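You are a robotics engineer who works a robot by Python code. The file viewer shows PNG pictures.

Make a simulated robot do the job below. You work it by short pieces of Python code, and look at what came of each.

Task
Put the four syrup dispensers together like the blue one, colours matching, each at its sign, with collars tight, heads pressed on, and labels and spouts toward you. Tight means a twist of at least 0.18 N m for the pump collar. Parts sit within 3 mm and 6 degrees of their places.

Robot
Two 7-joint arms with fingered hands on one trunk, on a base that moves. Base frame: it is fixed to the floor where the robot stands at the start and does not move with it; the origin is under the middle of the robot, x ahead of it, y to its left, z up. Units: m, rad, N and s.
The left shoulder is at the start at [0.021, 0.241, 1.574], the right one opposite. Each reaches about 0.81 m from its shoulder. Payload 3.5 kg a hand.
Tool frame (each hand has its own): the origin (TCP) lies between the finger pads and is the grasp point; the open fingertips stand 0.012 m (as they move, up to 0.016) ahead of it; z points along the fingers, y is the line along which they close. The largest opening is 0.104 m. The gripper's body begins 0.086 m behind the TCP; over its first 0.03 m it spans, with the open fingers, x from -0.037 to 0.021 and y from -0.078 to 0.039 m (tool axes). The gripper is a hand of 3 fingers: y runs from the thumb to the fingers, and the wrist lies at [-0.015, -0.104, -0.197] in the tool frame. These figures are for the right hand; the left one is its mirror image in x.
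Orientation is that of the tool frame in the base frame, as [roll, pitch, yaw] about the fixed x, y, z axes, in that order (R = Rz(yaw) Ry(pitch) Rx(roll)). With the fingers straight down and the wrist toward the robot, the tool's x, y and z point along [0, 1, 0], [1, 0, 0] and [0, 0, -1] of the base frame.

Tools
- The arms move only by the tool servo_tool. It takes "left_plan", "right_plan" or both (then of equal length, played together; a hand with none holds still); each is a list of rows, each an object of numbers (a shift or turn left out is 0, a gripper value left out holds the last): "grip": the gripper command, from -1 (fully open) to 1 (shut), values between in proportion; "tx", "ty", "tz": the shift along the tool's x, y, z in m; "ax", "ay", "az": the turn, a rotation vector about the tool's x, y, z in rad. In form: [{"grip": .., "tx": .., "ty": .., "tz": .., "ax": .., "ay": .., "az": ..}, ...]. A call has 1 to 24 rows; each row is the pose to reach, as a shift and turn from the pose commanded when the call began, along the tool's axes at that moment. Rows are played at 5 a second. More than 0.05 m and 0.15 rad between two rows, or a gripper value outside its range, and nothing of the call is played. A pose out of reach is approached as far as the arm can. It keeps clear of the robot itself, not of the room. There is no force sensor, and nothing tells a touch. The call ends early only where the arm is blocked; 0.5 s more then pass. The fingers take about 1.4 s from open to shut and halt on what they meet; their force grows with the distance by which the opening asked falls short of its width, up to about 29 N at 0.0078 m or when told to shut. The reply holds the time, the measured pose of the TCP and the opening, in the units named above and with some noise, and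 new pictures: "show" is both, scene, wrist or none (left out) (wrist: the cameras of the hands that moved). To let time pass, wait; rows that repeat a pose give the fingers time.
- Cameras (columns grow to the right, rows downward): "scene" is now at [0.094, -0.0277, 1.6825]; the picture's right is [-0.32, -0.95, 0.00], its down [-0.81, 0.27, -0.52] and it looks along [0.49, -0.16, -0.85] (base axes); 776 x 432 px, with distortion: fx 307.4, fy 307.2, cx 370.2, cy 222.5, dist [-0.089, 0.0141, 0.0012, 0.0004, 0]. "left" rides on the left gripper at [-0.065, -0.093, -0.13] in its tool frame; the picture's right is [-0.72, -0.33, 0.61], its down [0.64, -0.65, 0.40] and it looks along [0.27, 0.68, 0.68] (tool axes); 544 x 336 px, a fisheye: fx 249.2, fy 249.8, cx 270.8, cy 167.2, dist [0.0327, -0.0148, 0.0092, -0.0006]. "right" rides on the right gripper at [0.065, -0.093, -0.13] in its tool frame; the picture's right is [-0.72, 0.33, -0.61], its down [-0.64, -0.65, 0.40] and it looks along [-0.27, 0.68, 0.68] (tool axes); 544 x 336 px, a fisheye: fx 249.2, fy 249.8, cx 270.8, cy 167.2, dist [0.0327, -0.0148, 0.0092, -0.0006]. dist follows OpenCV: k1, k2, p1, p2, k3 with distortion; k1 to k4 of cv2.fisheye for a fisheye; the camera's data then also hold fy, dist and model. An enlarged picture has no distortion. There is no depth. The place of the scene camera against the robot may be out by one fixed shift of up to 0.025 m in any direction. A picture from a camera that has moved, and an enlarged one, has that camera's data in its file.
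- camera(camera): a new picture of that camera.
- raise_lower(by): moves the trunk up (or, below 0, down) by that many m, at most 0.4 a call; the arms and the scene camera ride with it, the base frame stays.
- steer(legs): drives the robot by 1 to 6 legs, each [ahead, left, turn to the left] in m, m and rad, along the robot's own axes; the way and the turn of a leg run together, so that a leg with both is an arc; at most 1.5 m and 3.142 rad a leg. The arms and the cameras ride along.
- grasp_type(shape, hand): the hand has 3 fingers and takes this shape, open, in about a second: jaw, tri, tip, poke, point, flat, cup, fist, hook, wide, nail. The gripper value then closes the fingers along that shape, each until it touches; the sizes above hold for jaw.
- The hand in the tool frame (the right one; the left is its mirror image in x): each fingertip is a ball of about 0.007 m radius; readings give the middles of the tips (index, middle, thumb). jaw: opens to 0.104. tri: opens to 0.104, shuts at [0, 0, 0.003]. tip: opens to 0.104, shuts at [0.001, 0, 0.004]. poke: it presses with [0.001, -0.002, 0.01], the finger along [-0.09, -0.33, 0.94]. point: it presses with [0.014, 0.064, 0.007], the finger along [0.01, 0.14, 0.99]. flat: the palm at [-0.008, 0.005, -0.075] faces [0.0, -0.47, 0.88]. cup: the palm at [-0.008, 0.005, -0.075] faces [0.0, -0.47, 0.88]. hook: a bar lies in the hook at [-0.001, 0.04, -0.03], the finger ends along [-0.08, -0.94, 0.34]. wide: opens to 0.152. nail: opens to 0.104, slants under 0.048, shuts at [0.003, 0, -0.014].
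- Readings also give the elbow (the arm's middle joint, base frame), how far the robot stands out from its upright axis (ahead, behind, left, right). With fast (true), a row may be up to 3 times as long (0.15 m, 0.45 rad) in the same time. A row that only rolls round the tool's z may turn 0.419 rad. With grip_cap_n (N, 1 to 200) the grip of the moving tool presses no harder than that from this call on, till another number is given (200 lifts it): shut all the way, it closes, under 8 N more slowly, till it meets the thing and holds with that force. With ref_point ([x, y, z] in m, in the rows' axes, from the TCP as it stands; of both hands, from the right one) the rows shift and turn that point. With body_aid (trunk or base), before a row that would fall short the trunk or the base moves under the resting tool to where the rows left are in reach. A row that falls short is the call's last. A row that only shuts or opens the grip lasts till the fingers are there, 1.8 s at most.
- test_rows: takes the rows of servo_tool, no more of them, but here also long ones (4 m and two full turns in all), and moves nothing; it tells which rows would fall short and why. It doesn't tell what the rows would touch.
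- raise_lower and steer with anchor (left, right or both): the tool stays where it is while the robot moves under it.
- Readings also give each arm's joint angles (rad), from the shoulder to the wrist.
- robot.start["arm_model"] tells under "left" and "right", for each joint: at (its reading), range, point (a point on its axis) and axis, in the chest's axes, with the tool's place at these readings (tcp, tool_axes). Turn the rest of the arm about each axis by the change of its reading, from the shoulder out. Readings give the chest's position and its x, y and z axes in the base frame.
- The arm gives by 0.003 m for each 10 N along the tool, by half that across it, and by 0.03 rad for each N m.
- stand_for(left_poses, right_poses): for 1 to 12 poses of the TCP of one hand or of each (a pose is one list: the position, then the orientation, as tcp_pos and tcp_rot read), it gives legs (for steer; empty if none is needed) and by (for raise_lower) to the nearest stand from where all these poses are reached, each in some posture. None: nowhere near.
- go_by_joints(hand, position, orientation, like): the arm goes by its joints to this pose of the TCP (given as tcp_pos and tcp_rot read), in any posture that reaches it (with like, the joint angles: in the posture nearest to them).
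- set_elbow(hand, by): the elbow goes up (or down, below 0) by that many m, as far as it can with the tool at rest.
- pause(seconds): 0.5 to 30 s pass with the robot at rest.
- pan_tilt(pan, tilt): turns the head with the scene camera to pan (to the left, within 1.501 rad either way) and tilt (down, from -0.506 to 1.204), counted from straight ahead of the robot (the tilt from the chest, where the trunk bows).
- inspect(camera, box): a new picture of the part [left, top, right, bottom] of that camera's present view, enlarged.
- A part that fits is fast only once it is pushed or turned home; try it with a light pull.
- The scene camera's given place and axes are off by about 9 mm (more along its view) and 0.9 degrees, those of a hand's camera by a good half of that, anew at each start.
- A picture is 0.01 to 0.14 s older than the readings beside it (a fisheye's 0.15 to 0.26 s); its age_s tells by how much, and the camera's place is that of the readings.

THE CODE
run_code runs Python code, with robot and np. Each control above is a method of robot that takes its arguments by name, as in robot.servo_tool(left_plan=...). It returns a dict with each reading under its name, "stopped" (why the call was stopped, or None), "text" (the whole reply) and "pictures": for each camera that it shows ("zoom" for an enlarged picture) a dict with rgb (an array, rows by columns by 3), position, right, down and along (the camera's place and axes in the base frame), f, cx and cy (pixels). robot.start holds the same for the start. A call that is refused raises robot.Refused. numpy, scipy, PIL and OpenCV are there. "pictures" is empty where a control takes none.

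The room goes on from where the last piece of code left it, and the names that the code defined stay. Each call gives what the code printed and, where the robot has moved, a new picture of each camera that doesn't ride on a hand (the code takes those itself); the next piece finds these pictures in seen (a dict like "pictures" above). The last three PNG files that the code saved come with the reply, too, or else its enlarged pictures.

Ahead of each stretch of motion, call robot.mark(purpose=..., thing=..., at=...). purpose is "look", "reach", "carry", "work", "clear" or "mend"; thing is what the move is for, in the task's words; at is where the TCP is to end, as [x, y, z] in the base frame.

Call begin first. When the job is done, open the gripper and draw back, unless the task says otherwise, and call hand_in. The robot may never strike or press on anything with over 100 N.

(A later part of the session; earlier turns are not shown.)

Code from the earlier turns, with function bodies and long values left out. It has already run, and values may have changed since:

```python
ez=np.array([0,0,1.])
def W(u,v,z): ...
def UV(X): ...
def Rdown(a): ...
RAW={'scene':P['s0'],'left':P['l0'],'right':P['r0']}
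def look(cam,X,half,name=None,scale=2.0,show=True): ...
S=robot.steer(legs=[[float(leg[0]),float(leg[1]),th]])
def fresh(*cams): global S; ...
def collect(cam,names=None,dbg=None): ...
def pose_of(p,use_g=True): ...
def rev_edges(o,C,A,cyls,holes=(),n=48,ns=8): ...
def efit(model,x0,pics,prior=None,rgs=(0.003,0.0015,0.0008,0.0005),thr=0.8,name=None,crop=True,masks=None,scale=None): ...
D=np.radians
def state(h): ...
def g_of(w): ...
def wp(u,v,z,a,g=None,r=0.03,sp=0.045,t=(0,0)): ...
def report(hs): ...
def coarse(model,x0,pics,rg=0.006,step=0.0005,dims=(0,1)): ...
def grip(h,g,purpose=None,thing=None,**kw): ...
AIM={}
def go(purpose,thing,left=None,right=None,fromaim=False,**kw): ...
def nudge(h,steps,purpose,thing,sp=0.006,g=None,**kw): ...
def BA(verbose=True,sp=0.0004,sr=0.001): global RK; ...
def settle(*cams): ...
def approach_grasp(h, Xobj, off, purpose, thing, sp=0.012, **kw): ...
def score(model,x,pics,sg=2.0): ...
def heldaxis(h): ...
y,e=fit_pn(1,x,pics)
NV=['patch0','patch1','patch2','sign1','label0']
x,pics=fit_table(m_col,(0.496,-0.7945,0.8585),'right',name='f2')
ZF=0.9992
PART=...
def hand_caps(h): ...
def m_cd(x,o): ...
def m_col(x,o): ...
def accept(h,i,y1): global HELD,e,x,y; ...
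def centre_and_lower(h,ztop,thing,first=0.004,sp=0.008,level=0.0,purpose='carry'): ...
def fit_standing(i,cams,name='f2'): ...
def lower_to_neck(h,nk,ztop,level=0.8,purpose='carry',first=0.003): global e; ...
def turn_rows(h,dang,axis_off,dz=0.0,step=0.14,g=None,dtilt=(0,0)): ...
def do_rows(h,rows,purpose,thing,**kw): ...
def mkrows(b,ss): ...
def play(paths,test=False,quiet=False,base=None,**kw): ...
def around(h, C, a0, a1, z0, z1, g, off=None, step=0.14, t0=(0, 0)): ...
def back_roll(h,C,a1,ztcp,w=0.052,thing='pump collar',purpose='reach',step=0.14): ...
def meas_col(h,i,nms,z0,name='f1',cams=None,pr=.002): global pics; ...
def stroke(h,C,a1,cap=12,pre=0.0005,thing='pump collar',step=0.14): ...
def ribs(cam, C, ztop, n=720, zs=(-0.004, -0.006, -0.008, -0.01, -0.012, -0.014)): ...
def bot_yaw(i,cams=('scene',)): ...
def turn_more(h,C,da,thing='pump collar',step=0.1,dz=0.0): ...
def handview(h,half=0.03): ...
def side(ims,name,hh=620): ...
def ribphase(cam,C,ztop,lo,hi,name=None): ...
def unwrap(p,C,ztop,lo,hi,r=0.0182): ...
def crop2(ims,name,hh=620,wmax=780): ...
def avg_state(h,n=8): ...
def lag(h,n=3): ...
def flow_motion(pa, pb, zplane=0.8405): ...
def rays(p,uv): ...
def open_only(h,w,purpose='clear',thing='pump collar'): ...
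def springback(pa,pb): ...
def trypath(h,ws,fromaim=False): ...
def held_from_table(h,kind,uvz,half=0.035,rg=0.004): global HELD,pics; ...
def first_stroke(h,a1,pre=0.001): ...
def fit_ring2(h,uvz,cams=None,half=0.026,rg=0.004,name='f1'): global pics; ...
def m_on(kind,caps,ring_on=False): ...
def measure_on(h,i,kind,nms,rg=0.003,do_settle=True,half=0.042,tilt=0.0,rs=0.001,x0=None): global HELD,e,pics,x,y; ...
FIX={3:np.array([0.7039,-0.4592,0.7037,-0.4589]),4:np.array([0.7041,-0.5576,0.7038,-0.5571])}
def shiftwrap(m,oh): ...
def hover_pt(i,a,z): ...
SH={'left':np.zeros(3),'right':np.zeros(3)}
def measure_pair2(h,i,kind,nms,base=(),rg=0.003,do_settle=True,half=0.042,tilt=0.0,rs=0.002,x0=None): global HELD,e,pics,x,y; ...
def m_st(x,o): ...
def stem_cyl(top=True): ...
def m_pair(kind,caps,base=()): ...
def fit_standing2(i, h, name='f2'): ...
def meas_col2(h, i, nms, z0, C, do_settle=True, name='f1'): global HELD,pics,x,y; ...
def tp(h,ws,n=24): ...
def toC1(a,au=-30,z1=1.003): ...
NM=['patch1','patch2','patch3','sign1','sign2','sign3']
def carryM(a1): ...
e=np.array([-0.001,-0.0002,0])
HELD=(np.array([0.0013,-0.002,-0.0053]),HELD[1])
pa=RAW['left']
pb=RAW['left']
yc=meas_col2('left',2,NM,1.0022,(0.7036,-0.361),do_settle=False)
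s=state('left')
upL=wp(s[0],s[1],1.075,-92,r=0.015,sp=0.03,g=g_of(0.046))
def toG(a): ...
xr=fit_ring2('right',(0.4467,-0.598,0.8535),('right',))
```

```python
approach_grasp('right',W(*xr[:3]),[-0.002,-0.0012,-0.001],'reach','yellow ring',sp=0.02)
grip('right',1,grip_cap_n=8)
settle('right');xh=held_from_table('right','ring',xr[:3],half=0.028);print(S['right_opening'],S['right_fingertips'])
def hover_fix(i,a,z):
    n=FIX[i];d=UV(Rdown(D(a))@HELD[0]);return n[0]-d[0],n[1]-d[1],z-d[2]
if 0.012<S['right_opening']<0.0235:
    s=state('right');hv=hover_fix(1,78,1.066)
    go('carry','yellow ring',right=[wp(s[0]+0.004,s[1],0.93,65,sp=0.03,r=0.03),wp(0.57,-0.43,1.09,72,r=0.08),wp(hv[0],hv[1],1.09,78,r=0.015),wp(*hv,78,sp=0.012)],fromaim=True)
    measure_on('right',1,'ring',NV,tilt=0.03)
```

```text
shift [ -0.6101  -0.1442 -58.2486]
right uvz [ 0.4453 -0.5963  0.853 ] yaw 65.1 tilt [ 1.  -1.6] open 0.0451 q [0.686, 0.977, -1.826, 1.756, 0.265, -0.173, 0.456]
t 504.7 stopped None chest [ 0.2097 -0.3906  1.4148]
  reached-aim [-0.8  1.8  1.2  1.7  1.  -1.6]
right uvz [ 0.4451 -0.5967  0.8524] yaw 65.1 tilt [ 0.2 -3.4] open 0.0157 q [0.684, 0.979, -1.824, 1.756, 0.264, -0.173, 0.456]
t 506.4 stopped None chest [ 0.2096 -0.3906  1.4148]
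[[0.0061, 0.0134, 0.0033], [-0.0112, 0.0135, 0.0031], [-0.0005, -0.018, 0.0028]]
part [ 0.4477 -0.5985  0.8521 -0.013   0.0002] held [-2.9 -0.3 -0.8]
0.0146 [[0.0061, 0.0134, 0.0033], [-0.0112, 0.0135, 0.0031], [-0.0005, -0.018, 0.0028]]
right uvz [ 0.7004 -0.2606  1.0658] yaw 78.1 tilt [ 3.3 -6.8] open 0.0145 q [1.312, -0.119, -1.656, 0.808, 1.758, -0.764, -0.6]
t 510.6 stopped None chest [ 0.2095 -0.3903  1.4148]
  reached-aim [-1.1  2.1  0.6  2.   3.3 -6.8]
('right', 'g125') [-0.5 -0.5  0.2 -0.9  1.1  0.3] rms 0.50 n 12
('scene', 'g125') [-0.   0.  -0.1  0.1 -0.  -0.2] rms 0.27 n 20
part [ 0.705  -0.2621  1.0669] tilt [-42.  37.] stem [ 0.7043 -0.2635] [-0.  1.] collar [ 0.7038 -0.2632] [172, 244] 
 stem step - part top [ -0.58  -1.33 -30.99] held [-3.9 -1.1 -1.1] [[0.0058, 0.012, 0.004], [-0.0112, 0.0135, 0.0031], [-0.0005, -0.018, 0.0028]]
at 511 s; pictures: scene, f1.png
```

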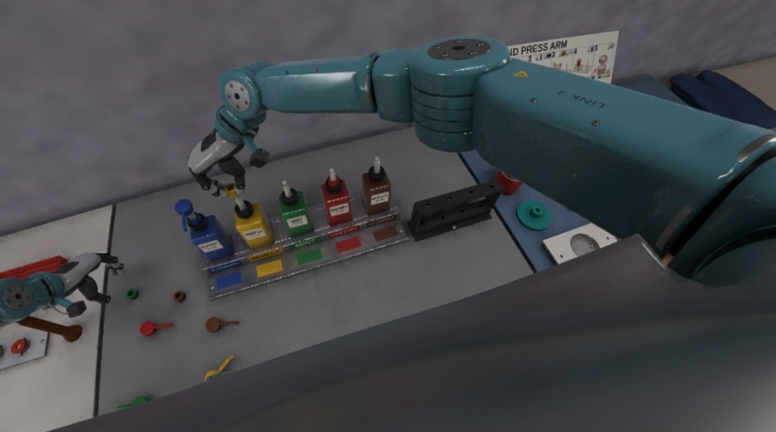

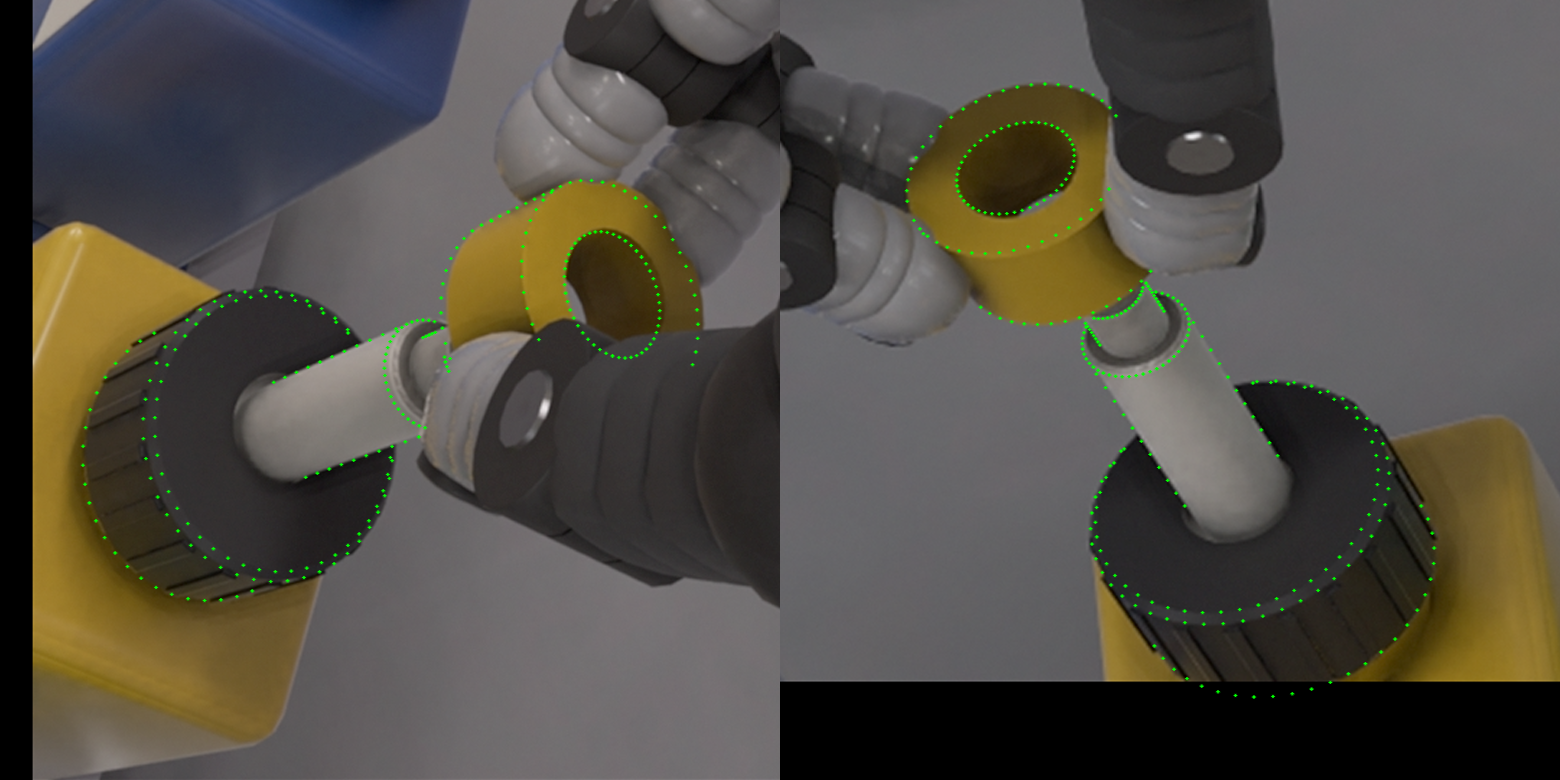

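```python
def measure_on2(h,i,kind,nms,rg=0.003,do_settle=True,half=0.042,tilt=0.0,x0=None,ring_on=False,ps=0.001):
    global x,y,pics,HELD,e
    if do_settle:
        settle('scene',h)
        for c in('scene',h): collect(c,nms)
        BA(0)
    x0=heldaxis(h) if x0 is None else x0;N=FIX[i]
    X=(W(*x0[:3])+W(N[0],N[1],ZF+0.0))/2;pics=[look(c,X,half) for c in(h,'scene')];caps=hand_caps(h);best=None;oh=pose_of(pics[0])[0]
    pr=[.003,.003,.002,.08,.08,.001,.001,.002,.002,.001,.001,ps,ps,ps];M=lambda: shiftwrap(m_on(kind,caps,ring_on),oh)
    y0=np.r_[x0,N[:2],0,0,N[2:4],0,0,0]
    def mfix(z,o): 
        y=y0.copy();y[[5,9]]+=z[0];y[[6,10]]+=z[1];y[11:13]=z[2:4];X,T,v=mm(y,o);v=v.copy();v[:npart]=False;return X,T,v
    mm=M();npart=len(rev_edges(oh,W(*x0[:3]),ez,PART[kind][0],holes=PART[kind][1])[0])
    z=coarse(mfix,np.zeros(4),pics[1:],0.002,0.00025,(0,1));z=coarse(mfix,z,pics[:1],0.003,0.00025,(2,3));y0[[5,9]]+=z[0];y0[[6,10]]+=z[1];y0[11:13]=z[2:4]
    for t in ([(0,0)] if not tilt else [(a,b) for a in(-tilt,0,tilt) for b in(-tilt,0,tilt)]):
        y=y0.copy();y[3:5]+=t;y=coarse(M(),y,pics,rg,0.0005,(0,1,2));m=M()
        y=efit(m,y,pics,prior=pr,rgs=(0.001,0.0006,0.0004));sc=score(m,y,pics)
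        if best is None or sc>best[0]: best=(sc,y)
    y=efit(M(),best[1],pics,prior=pr,rgs=(0.0005,0.0003),name='f1');y2=y.copy();SH[h]=y[11:].copy();FIX[i]=np.r_[y[5:7],y[9:11]]
    accept(h,i,y[:9]);print('part',np.round(x[:3],4),'tilt',np.round(x[3:]*1000),'stem',np.round(y2[5:7],4),'collar',np.round(y2[9:11],4),'camshift',np.round(SH[h]*1000,1),efit.n,'\n stem step - part top',np.round(e*1000,2),'held',np.round(HELD[0]*1000,1),S[h+'_fingertips'])
measure_on2('right',1,'ring',NV,do_settle=False,tilt=0.04,x0=np.array([0.704,-0.2625,1.067,-0.02,0.0]))
```

```text
part [ 0.7053 -0.2621  1.0661] tilt [-6. -9.] stem [ 0.7048 -0.2634] collar [ 0.7038 -0.2634] camshift [-0.2  0.1  1.1] [217, 257] 
 stem step - part top [ -0.47  -1.31 -30.25] held [-4.2 -1.  -0.3] [[0.0058, 0.012, 0.004], [-0.0112, 0.0135, 0.0031], [-0.0005, -0.018, 0.0028]]
at 511 s; pictures: f1.png
```

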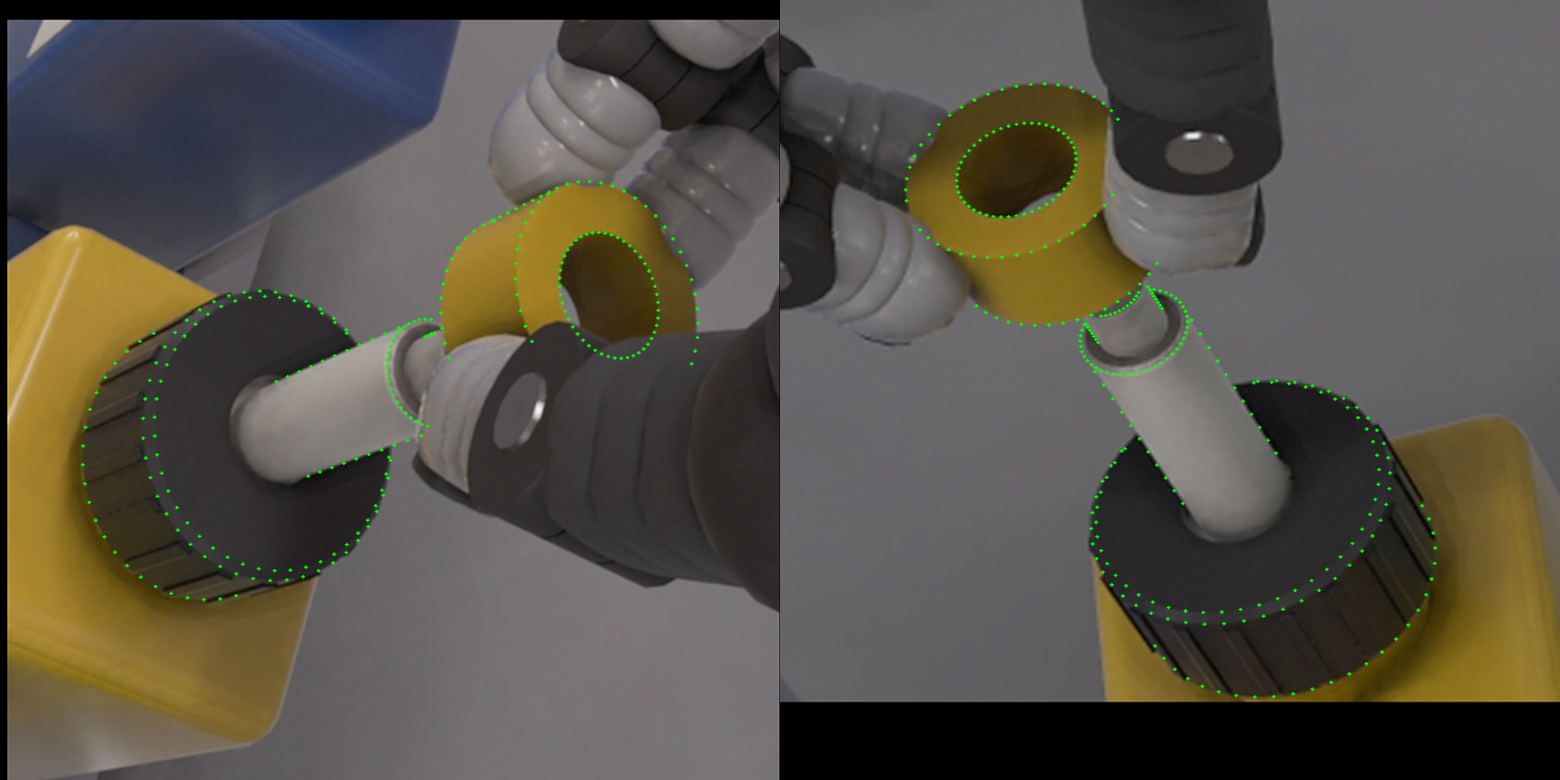

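```python
e[0]-=0.0002
centre_and_lower('right',1.052,'yellow ring',first=0.003,level=0.7,sp=0.006)
measure_on2('right',1,'ring',NV)
```

```text
right uvz [ 0.7004 -0.2615  1.0519] yaw 78.1 tilt [9.  1.2] open 0.0139 q [1.278, -0.133, -1.642, 0.759, 1.765, -0.764, -0.649]
t 512.0 stopped None chest [ 0.2097 -0.3906  1.4148]
  reached-aim [-0.4  2.5  0.8  1.   5.1 -4.9]
('right', 'g126') [ 0.1  0.6 -0.6  0.7 -0.3  0.4] rms 0.53 n 12
('scene', 'g126') [-0.   0.  -0.1  0.1 -0.  -0.2] rms 0.26 n 20
part [ 0.7045 -0.2641  1.0529] tilt [-15. -15.] stem [ 0.7043 -0.2637] collar [ 0.7036 -0.2635] camshift [-0.   0.2  0.7] [183, 210] 
 stem step - part top [ -0.19   0.47 -16.96] held [-4.1 -1.1 -0.6] [[0.0058, 0.012, 0.004], [-0.0112, 0.0135, 0.0031], [-0.0005, -0.018, 0.0028]]
at 513 s; pictures: scene, f1.png
```

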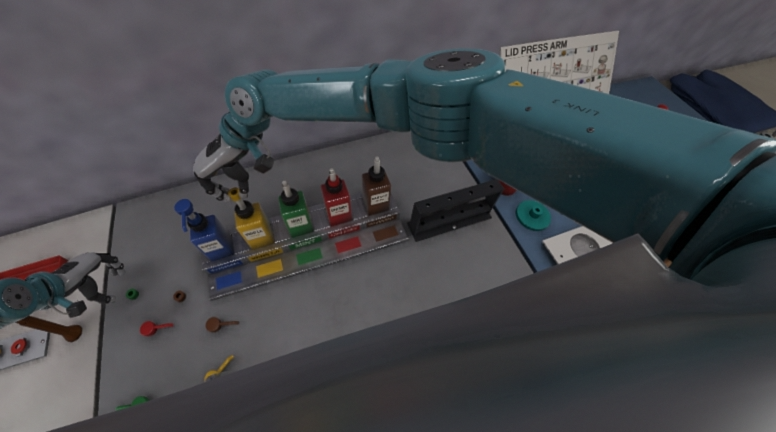

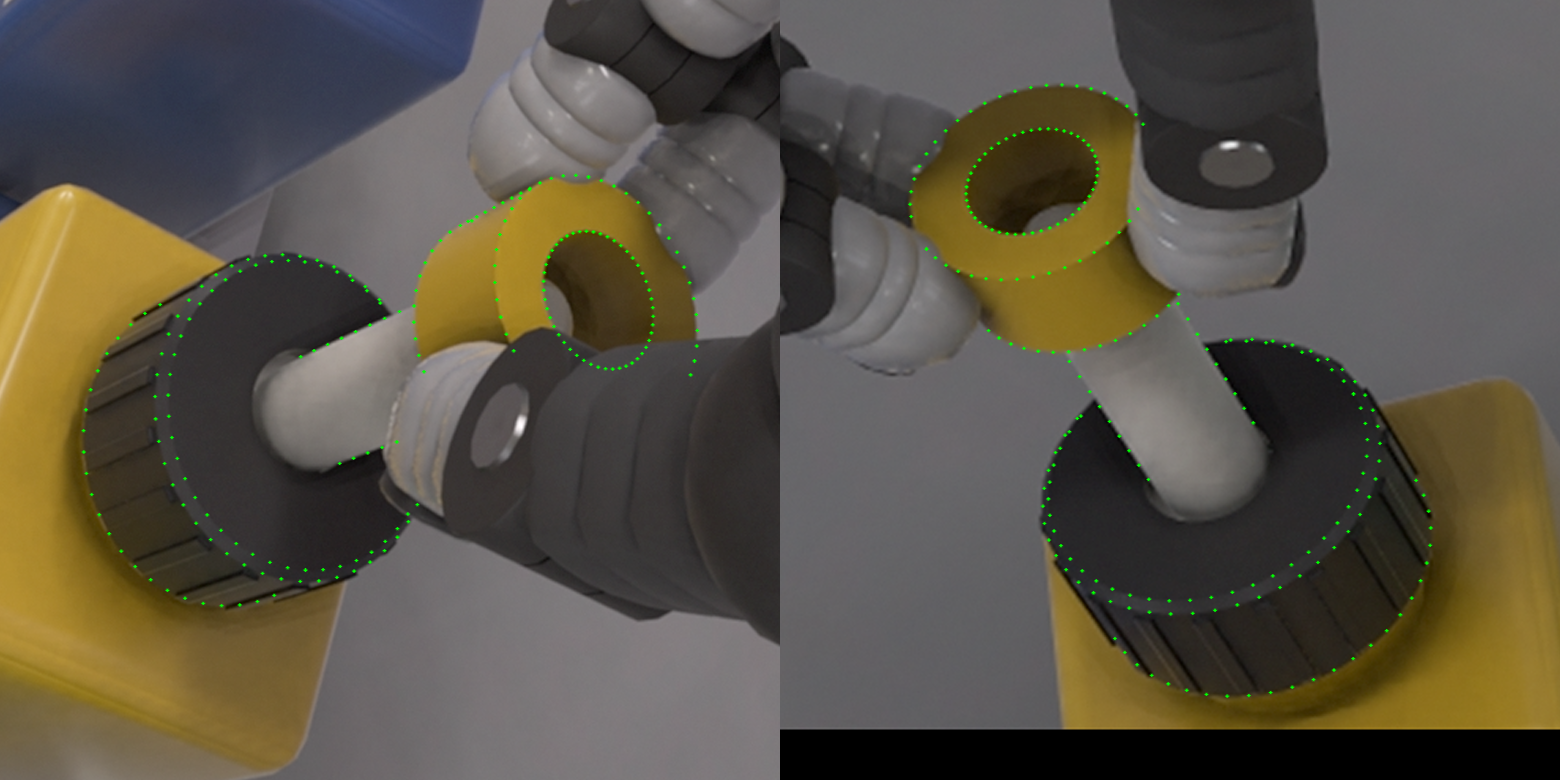

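```python
e=np.array([-0.0003,0.0005,0])
centre_and_lower('right',1.0445,'yellow ring',first=0.0015,level=0.5,sp=0.004)
measure_on2('right',1,'ring',NV,tilt=0.02)
```

```text
right uvz [ 0.7001 -0.2631  1.0442] yaw 78.1 tilt [ 9.9 10.2] open 0.0139 q [1.255, -0.148, -1.628, 0.716, 1.773, -0.768, -0.688]
t 513.4 stopped None chest [ 0.2097 -0.3907  1.4147]
  reached-aim [-0.4  0.4  1.4  2.  -1.6 -3.5]
('right', 'g127') [-0.1  0.3 -0.2  0.   0.1  0.8] rms 0.58 n 12
('scene', 'g127') [-0.   0.1 -0.1  0.2 -0.  -0.2] rms 0.27 n 20
part [ 0.7043 -0.2638  1.0445] tilt [-11.  -4.] stem [ 0.7044 -0.2637] collar [ 0.7037 -0.2634] camshift [ 0.  -0.   0.2] [170, 200] 
 stem step - part top [ 0.16  0.12 -8.55] held [-4.1 -0.5 -0.6] [[0.0058, 0.012, 0.004], [-0.0112, 0.0135, 0.0031], [-0.0005, -0.018, 0.0028]]
at 514 s; pictures: scene, f1.png
```

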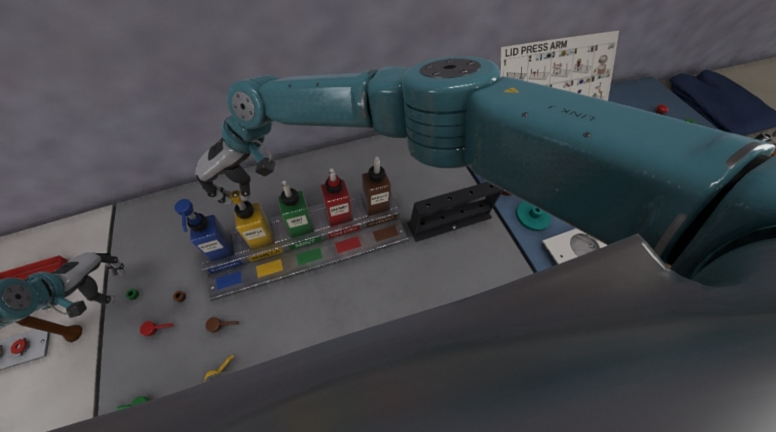

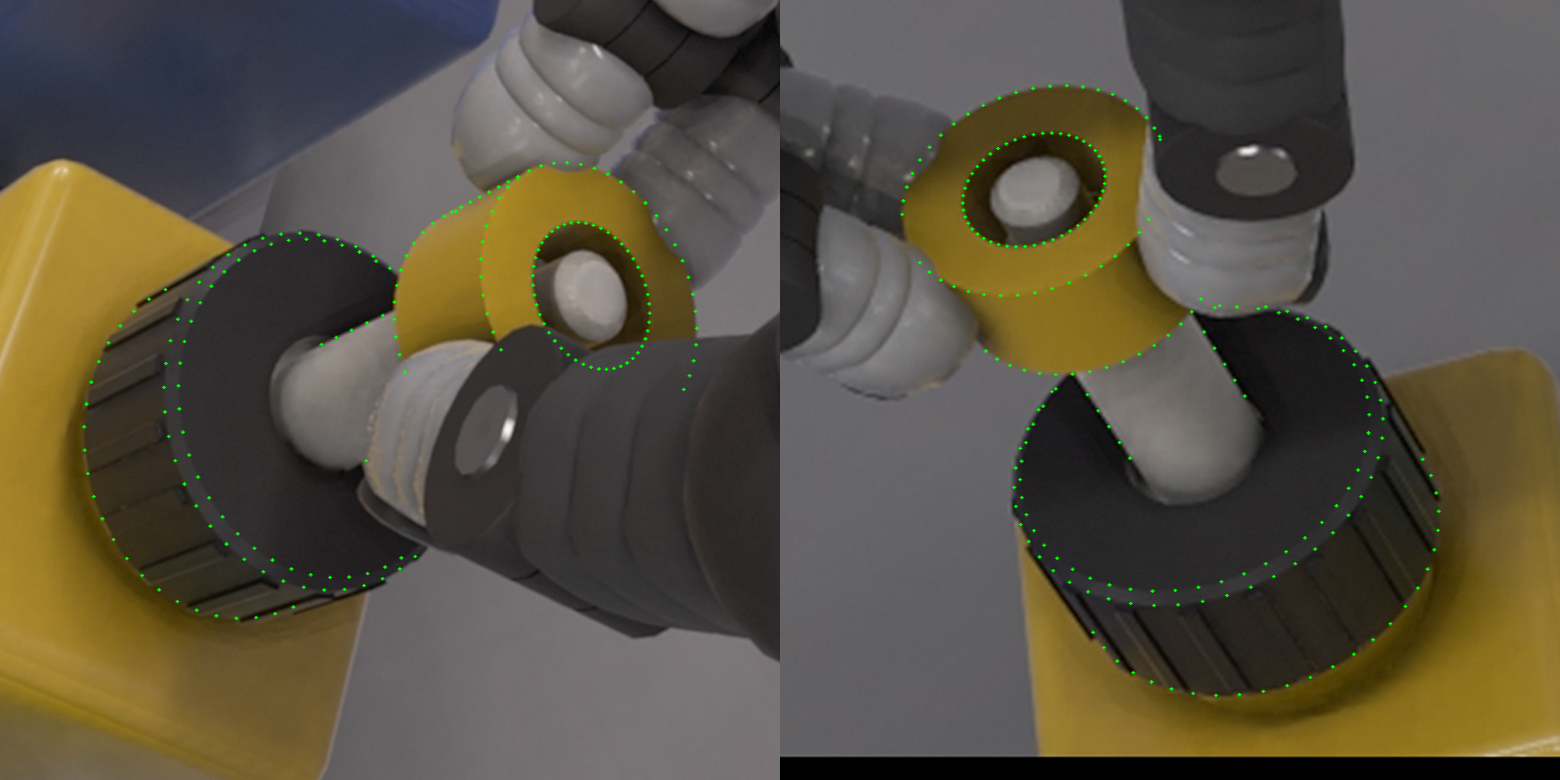

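```python
nudge('right',[[0.0001,0.0001,1.0154-x[2]]],'carry','yellow ring',sp=0.007)
if abs(state('right')[2]-1.0148)<0.002:
    open_only('right',0.046,thing='yellow ring');s=state('right')
    go('clear','yellow ring',right=[wp(s[0],s[1],1.075,78,r=0.015,sp=0.03),wp(0.57,-0.46,1.10,75,r=0.08),wp(0.46,-0.70,1.04,70)],fromaim=True)
settle('scene','left');look('scene',W(0.7035,-0.36,1.0),0.11,'b',1.5)
xr=fit_ring2('left',(0.664,0.066,0.8535),('left',),rg=0.006)
```

```text
right uvz [ 0.6997 -0.2612  1.0127] yaw 78.1 tilt [11.3 11.9] open 0.014 q [1.185, -0.211, -1.592, 0.569, 1.785, -0.761, -0.812]
t 515.3 stopped None chest [ 0.2096 -0.3906  1.4148]
  reached-aim [-1.   2.2 -1.   2.  -0.2 -1.7]
('left', 'g128') [-0.2 -0.2 -0.1 -0.2  0.6 -0.4] rms 0.87 n 8
('scene', 'g128') [-0.   0.   0.   0.1 -0.  -0.1] rms 0.29 n 44
ring [0.6667 0.0673 0.8526] [137]
at 516 s; pictures: scene, b.png, f1.png
```

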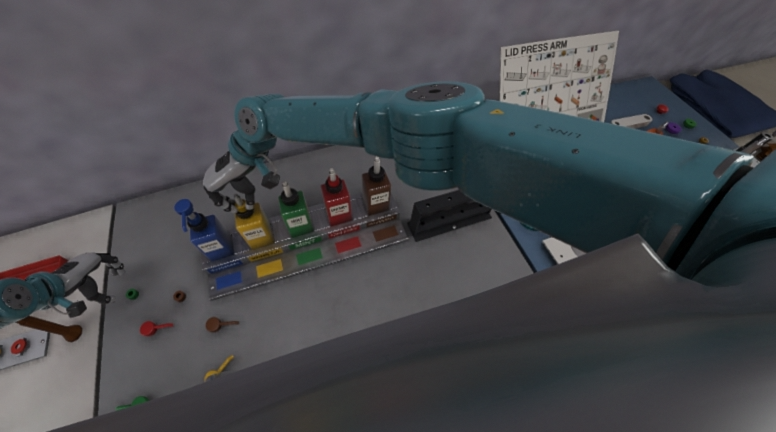

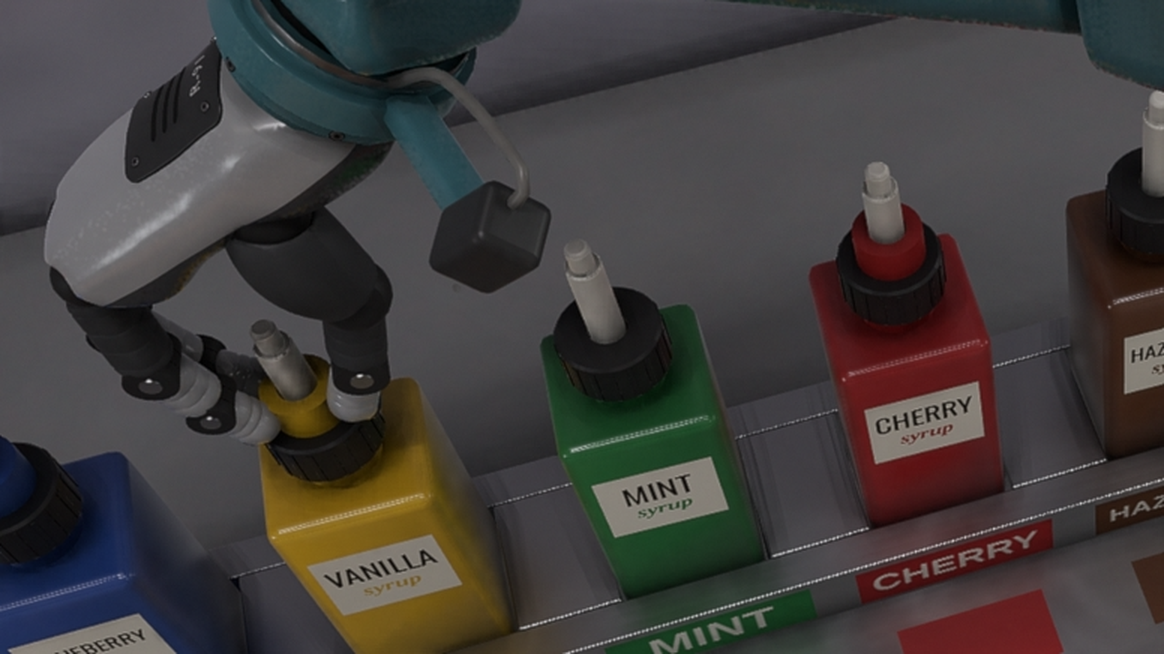

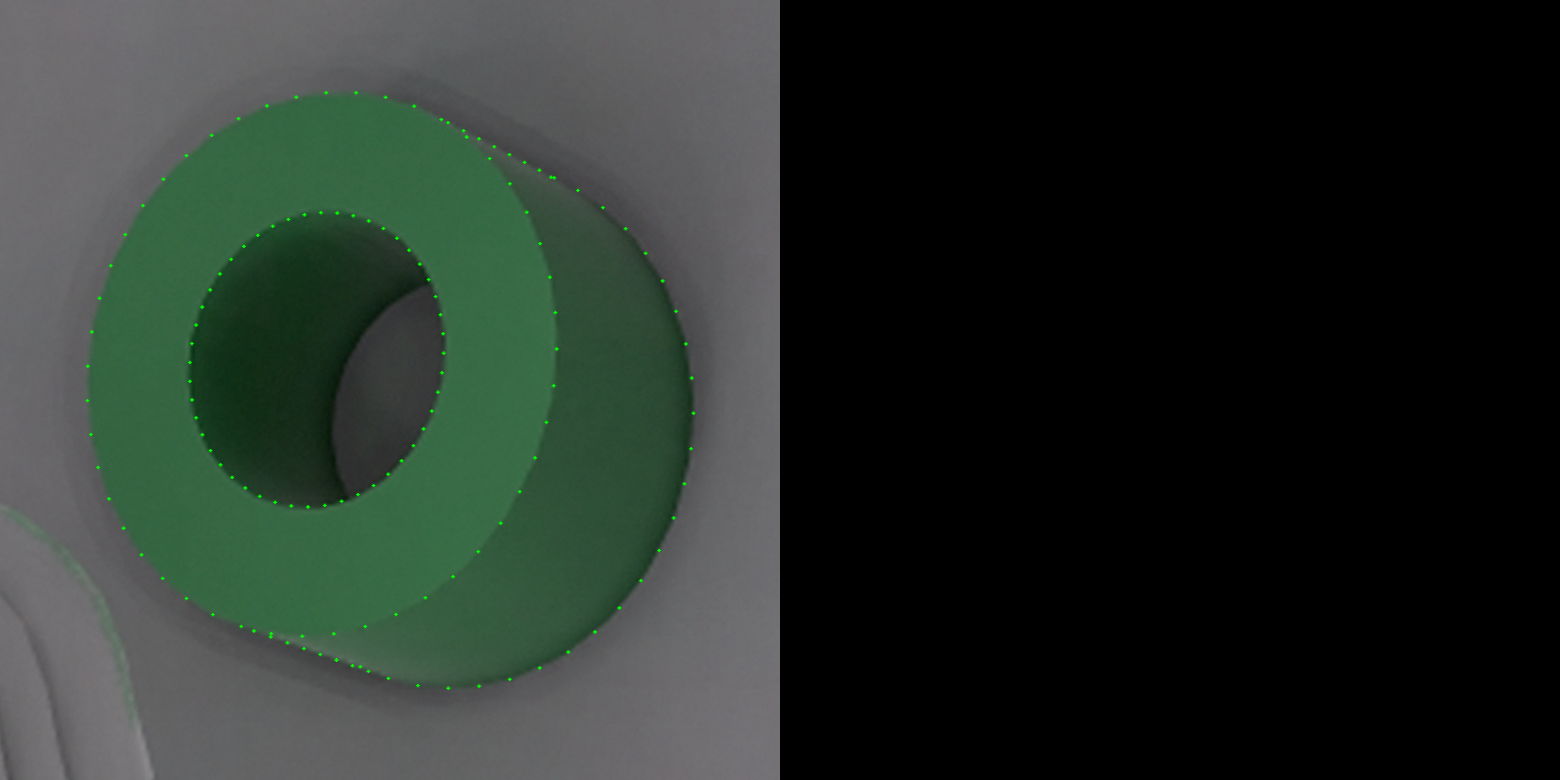

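```python
open_only('right',0.046,thing='yellow ring');s=state('right')
go('clear','yellow ring',right=[wp(s[0],s[1],1.075,78,r=0.015,sp=0.03),wp(0.57,-0.46,1.10,75,r=0.08),wp(0.46,-0.70,1.04,70)],fromaim=True)
settle('scene','left');look('scene',W(0.7035,-0.36,1.0),0.11,'b',1.5)
xr=fit_ring2('left',xr[:3],('left',),name=None)
print(state('left'),AIM['left'])
for b in (-80,-65,-50,-35):
    print(b,tp('left',[wp(0.669,0.066,0.853,-10,r=0.001),wp(0.66,0.055,0.95,-10),wp(0.60,-0.1,1.11,(b-10)/2,r=0.08),wp(0.7037,-0.361,1.09,b,r=0.01),wp(0.7037,-0.361,1.013,b)]))
```

```text
right uvz [ 0.6997 -0.2612  1.0126] yaw 78.1 tilt [ 7.4 12.8] open 0.0424 q [1.185, -0.211, -1.593, 0.569, 1.784, -0.761, -0.812]
t 517.3 stopped None chest [ 0.2096 -0.3906  1.4148]
[[0.0063, 0.0297, 0.0052], [-0.0106, 0.0307, 0.0036], [-0.0003, -0.031, 0.0026]]
right uvz [ 0.4575 -0.6976  1.0415] yaw 69.8 tilt [ 6.4 -4.5] open 0.0426 q [1.379, 1.581, -2.053, 2.176, 1.766, -0.513, -0.988]
t 520.9 stopped None chest [ 0.2093 -0.3906  1.4121]
  reached-aim [-2.5  2.4  1.5 -3.5  6.4 -4.5]
('left', 'g129') [-0.1 -0.2 -0.3 -0.   0.6 -0.1] rms 0.85 n 8
('scene', 'g129') [-0.  -0.1  0.1  0.1 -0.   0.1] rms 0.24 n 44
ring [0.6669 0.0672 0.8523] [137]
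[ 0.6667  0.0658  0.9097 -0.1818  0.0028  0.0042] [ 0.664   0.066   0.91   -0.1745  0.      0.    ]
-80 ok
-65 ok
-50 ok
-35 ok
at 521 s; pictures: scene, b.png
```

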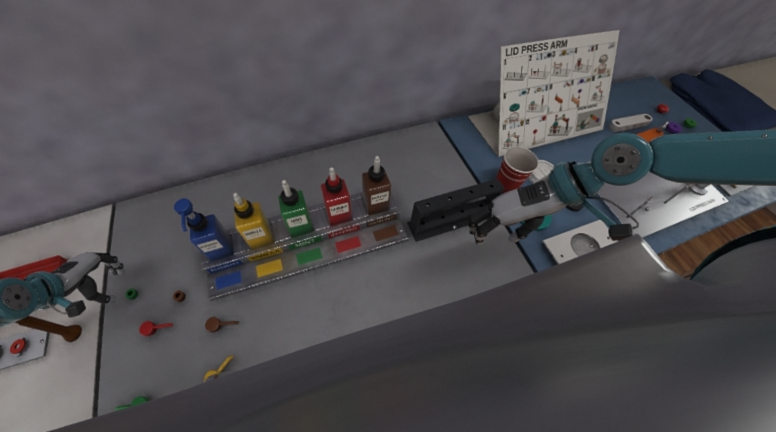

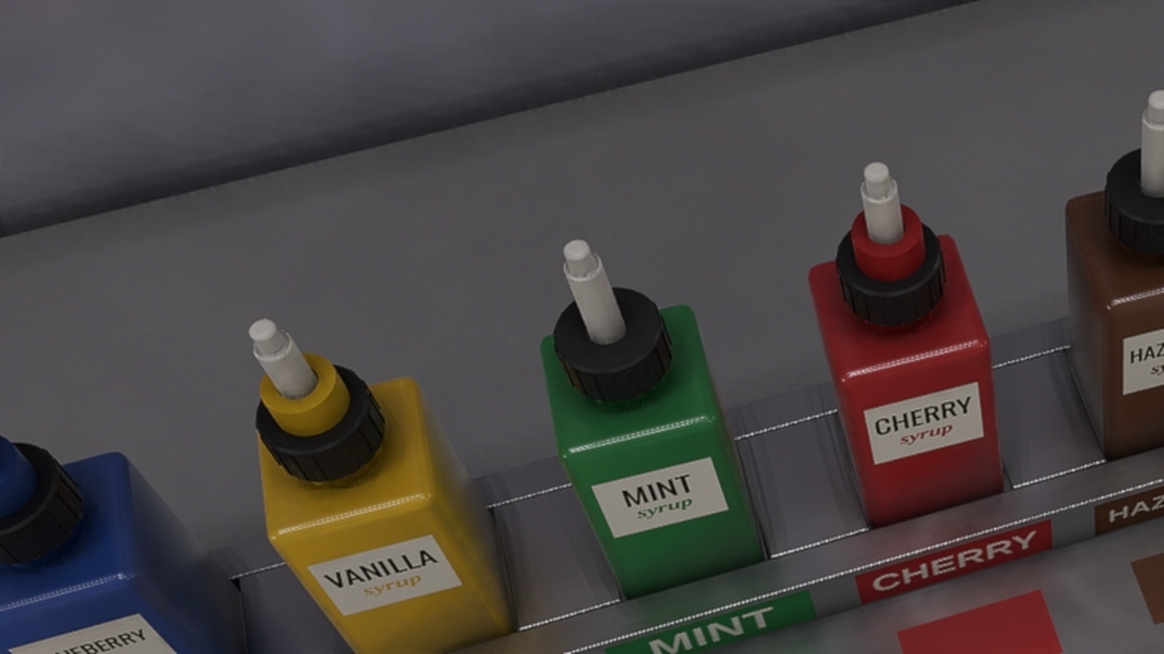

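```python
top=(0.6663,0.067,0.8532)
approach_grasp('left',W(*top),[0.002,-0.0012,-0.0002],'reach','green ring',sp=0.02)
grip('left',1,grip_cap_n=8)
settle('left');xh=held_from_table('left','ring',top,half=0.028);print(S['left_opening'],S['left_fingertips'])
if 0.012<S['left_opening']<0.0235:
    s=state('left');hv=hover_fix(2,-70,1.066)
    r=go('carry','green ring',left=[wp(s[0]-0.003,s[1]-0.003,0.93,-10,sp=0.03,r=0.03),wp(0.61,-0.06,1.11,-35,r=0.08),wp(hv[0]-0.02,hv[1]+0.03,1.10,-68,r=0.03),wp(hv[0],hv[1],1.085,-70,r=0.012,sp=0.02),wp(*hv,-70,sp=0.012)],fromaim=True)
    if r: measure_on2('left',2,'ring',NM,tilt=0.03)
```

```text
shift [ -0.4084   0.1469 -55.7294]
left uvz [0.6647 0.0647 0.8542] yaw -10.4 tilt [0.8 4.5] open 0.0475 q [0.66, 0.883, -1.339, 0.869, 2.047, -0.223, -0.756]
t 522.8 stopped None chest [ 0.2094 -0.3904  1.4121]
  reached-aim [ 1.2 -1.5 -0.1 -7.3  0.8  4.5]
left uvz [0.665  0.0646 0.8544] yaw -10.4 tilt [2.8 4.2] open 0.0186 q [0.661, 0.885, -1.34, 0.871, 2.047, -0.223, -0.754]
t 524.7 stopped None chest [ 0.2094 -0.3905  1.4121]
[[-0.0055, 0.0137, 0.0037], [0.011, 0.0124, 0.0042], [-0.001, -0.0211, 0.0029]]
part [ 0.6626  0.068   0.8535 -0.0044  0.0121] held [ 2.8 -1.7  0.8]
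0.0185 [[-0.0055, 0.0129, 0.003], [0.0106, 0.012, 0.0035], [0.0, -0.0189, 0.003]]
left uvz [ 0.7009 -0.3652  1.0656] yaw -70.1 tilt [3.4 1.2] open 0.0177 q [1.379, 0.422, -1.752, 1.368, 1.658, -0.654, -0.37]
t 529.4 stopped None chest [ 0.2103 -0.3915  1.4151]
  reached-aim [-0.9 -1.5 -1.2 -2.1  3.4  1.2]
('left', 'g131') [-0.1 -0.3 -0.3 -0.4  0.4 -0.1] rms 0.24 n 8
('scene', 'g131') [-0.  -0.   0.1 -0.1 -0.1  0.2] rms 0.31 n 24
part [ 0.703  -0.3617  1.0643] tilt [ 4. 22.] stem [ 0.7045 -0.361 ] collar [ 0.704  -0.3611] camshift [-0.1 -0.   0.4] [215, 235] 
 stem step - part top [  1.54   0.66 -28.43] held [ 3.2 -2.1  1.2] [[-0.0055, 0.0129, 0.003], [0.0106, 0.012, 0.0035], [0.0, -0.0189, 0.003]]
at 530 s; pictures: scene, f1.png
```

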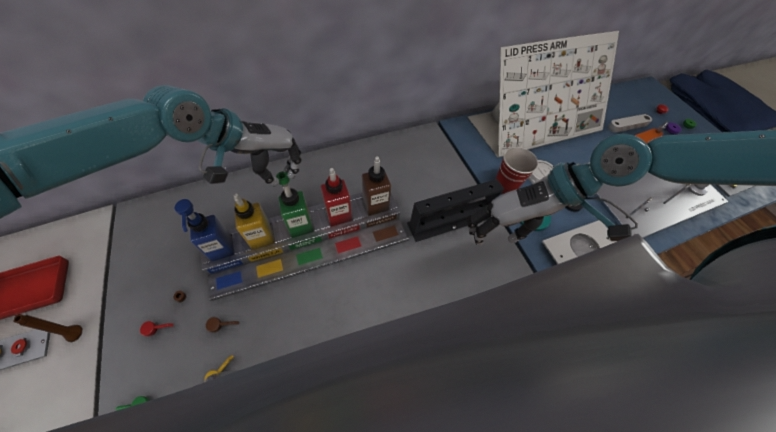

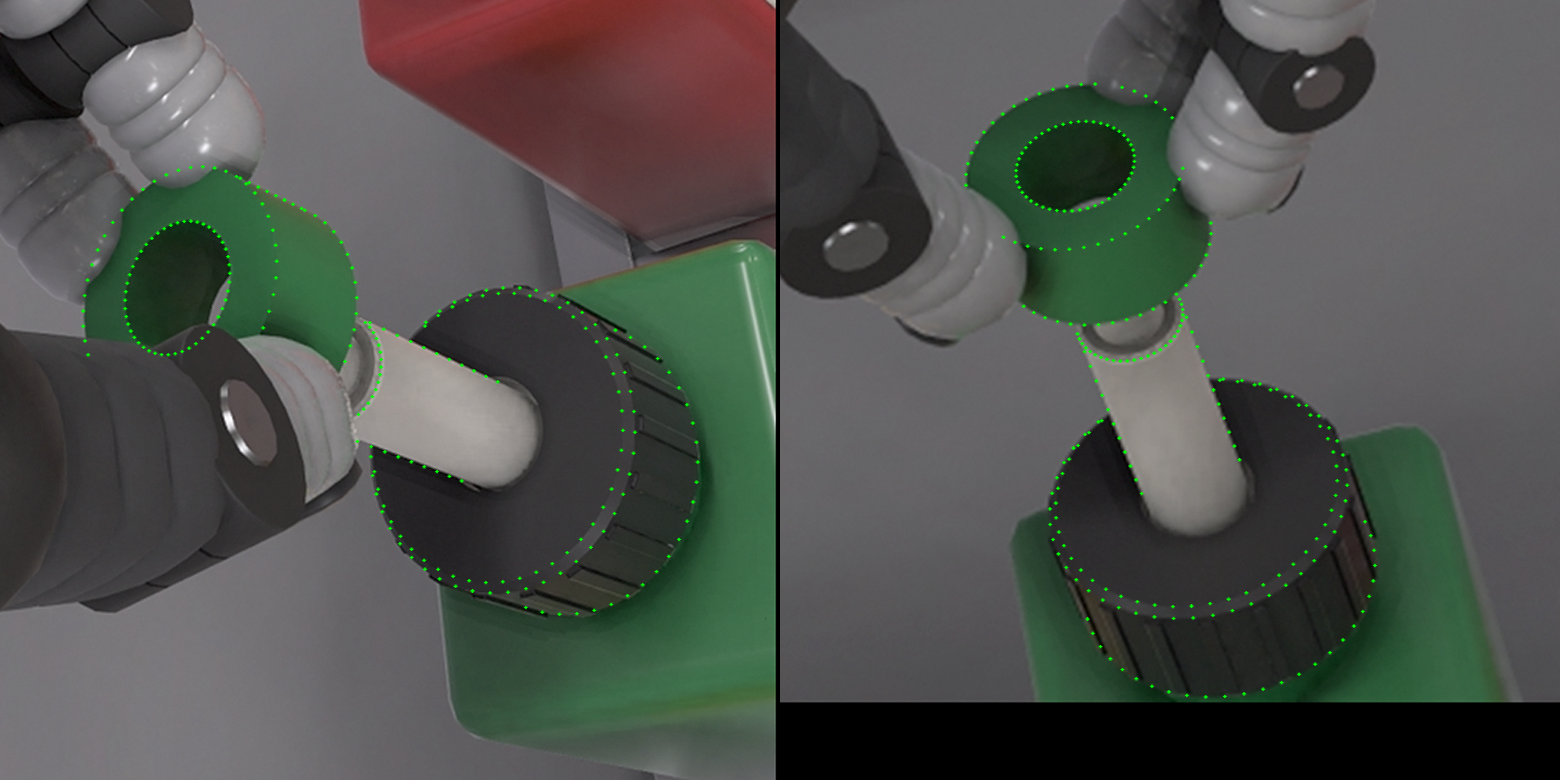

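```python
report(['left','right']);print(x,e,HELD[0],AIM['left'])
fresh('scene','left');[collect(c,NM) for c in('scene','left')];BA(0)
measure_on2('left',2,'ring',NM,do_settle=False)
```

```text
left uvz [ 0.7009 -0.3652  1.0659] yaw -70.1 tilt [3.7 0.3] open 0.0178 q [1.381, 0.422, -1.754, 1.37, 1.656, -0.654, -0.368]
right uvz [ 0.4579 -0.6973  1.0416] yaw 69.9 tilt [ 3.2 -7.6] open 0.0426 q [1.375, 1.576, -2.056, 2.171, 1.763, -0.508, -0.986]
t 529.9 stopped None chest [ 0.2103 -0.3915  1.4151]
[ 0.703  -0.3617  1.0643  0.0035  0.0224] [ 0.0015  0.0007 -0.0284] [ 0.0032 -0.0021  0.0012] [ 0.7017 -0.3637  1.0668 -1.2217  0.      0.    ]
('left', 'g132') [-0.1 -0.3 -0.2 -0.3  0.3 -0.1] rms 0.20 n 8
('scene', 'g132') [-0.  -0.   0.1 -0.1 -0.1  0.2] rms 0.31 n 24
part [ 0.7031 -0.3617  1.0643] tilt [ 4. 25.] stem [ 0.7045 -0.361 ] collar [ 0.704  -0.3611] camshift [-0.1  0.   0.6] [217, 232] 
 stem step - part top [  1.52   0.69 -28.4 ] held [ 3.2 -2.   1.3] [[-0.0055, 0.0129, 0.003], [0.0106, 0.012, 0.0035], [0.0, -0.0189, 0.003]]
at 530 s; pictures: f1.png
```

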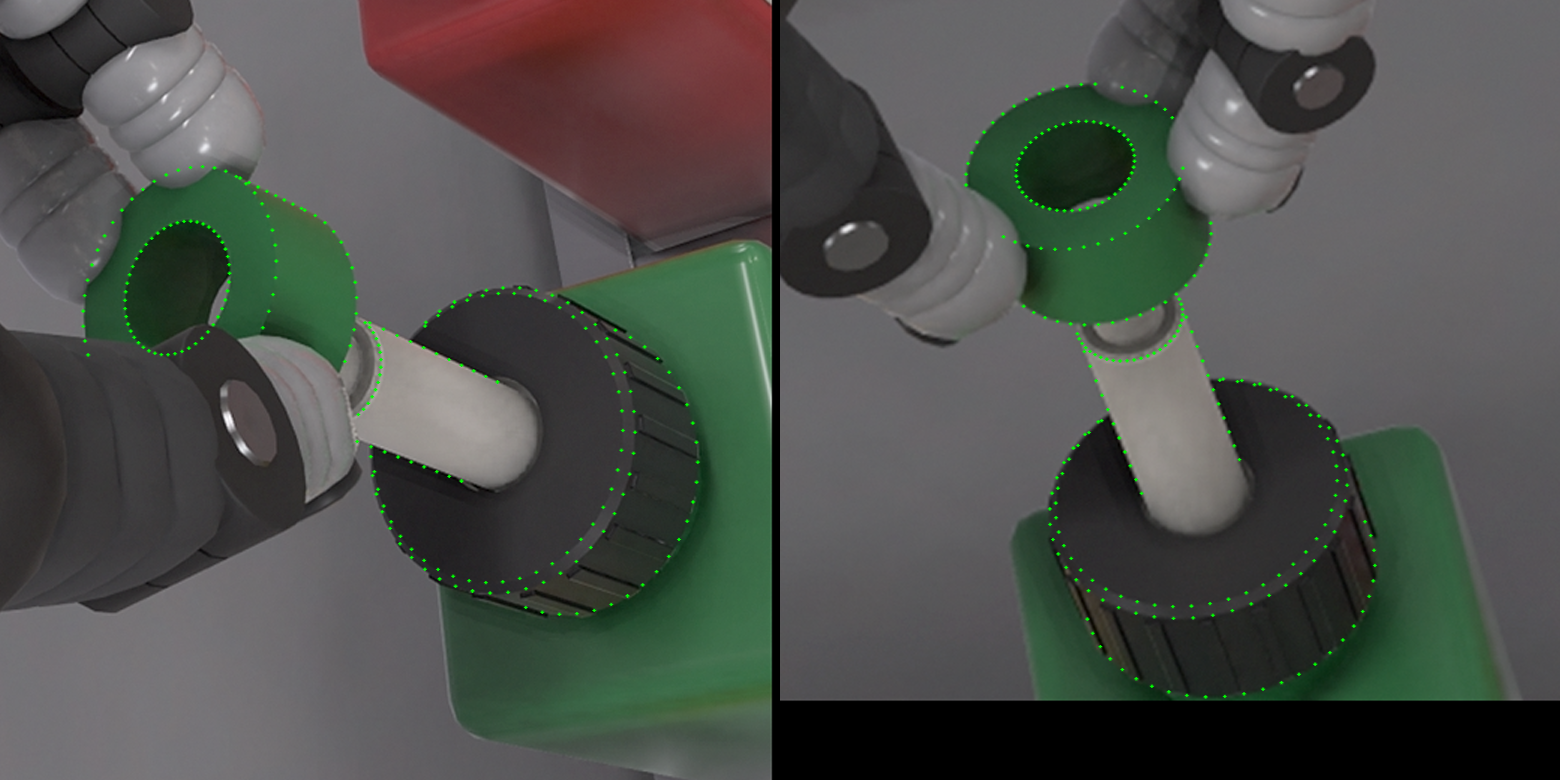

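```python
e[0]-=0.0003
centre_and_lower('left',1.0525,'green ring',first=0.003,level=0.8,sp=0.006)
measure_on2('left',2,'ring',NM)
```

```text
left uvz [ 0.7032 -0.3633  1.0539] yaw -70.2 tilt [ -2.5 -12.6] open 0.016 q [1.354, 0.419, -1.752, 1.353, 1.642, -0.628, -0.386]
t 531.0 stopped None chest [ 0.2104 -0.3916  1.4151]
  reached-aim [ 0.3 -0.3 -1.1 -4.1  1.   7.2]
('left', 'g133') [-0.6 -0.3 -0.2 -0.3  1.4 -0.1] rms 0.29 n 8
('scene', 'g133') [-0.  -0.   0.1 -0.1 -0.1  0.2] rms 0.31 n 24
part [ 0.7052 -0.3609  1.0534] tilt [-21.  29.] stem [ 0.704  -0.3609] collar [ 0.7038 -0.3611] camshift [0.4 0.1 0.2] [188, 214] 
 stem step - part top [ -1.23  -0.05 -17.51] held [ 3.  -2.   1.6] [[-0.0055, 0.0129, 0.003], [0.0106, 0.012, 0.0035], [0.0, -0.0189, 0.003]]
at 531 s; pictures: scene, f1.png
```

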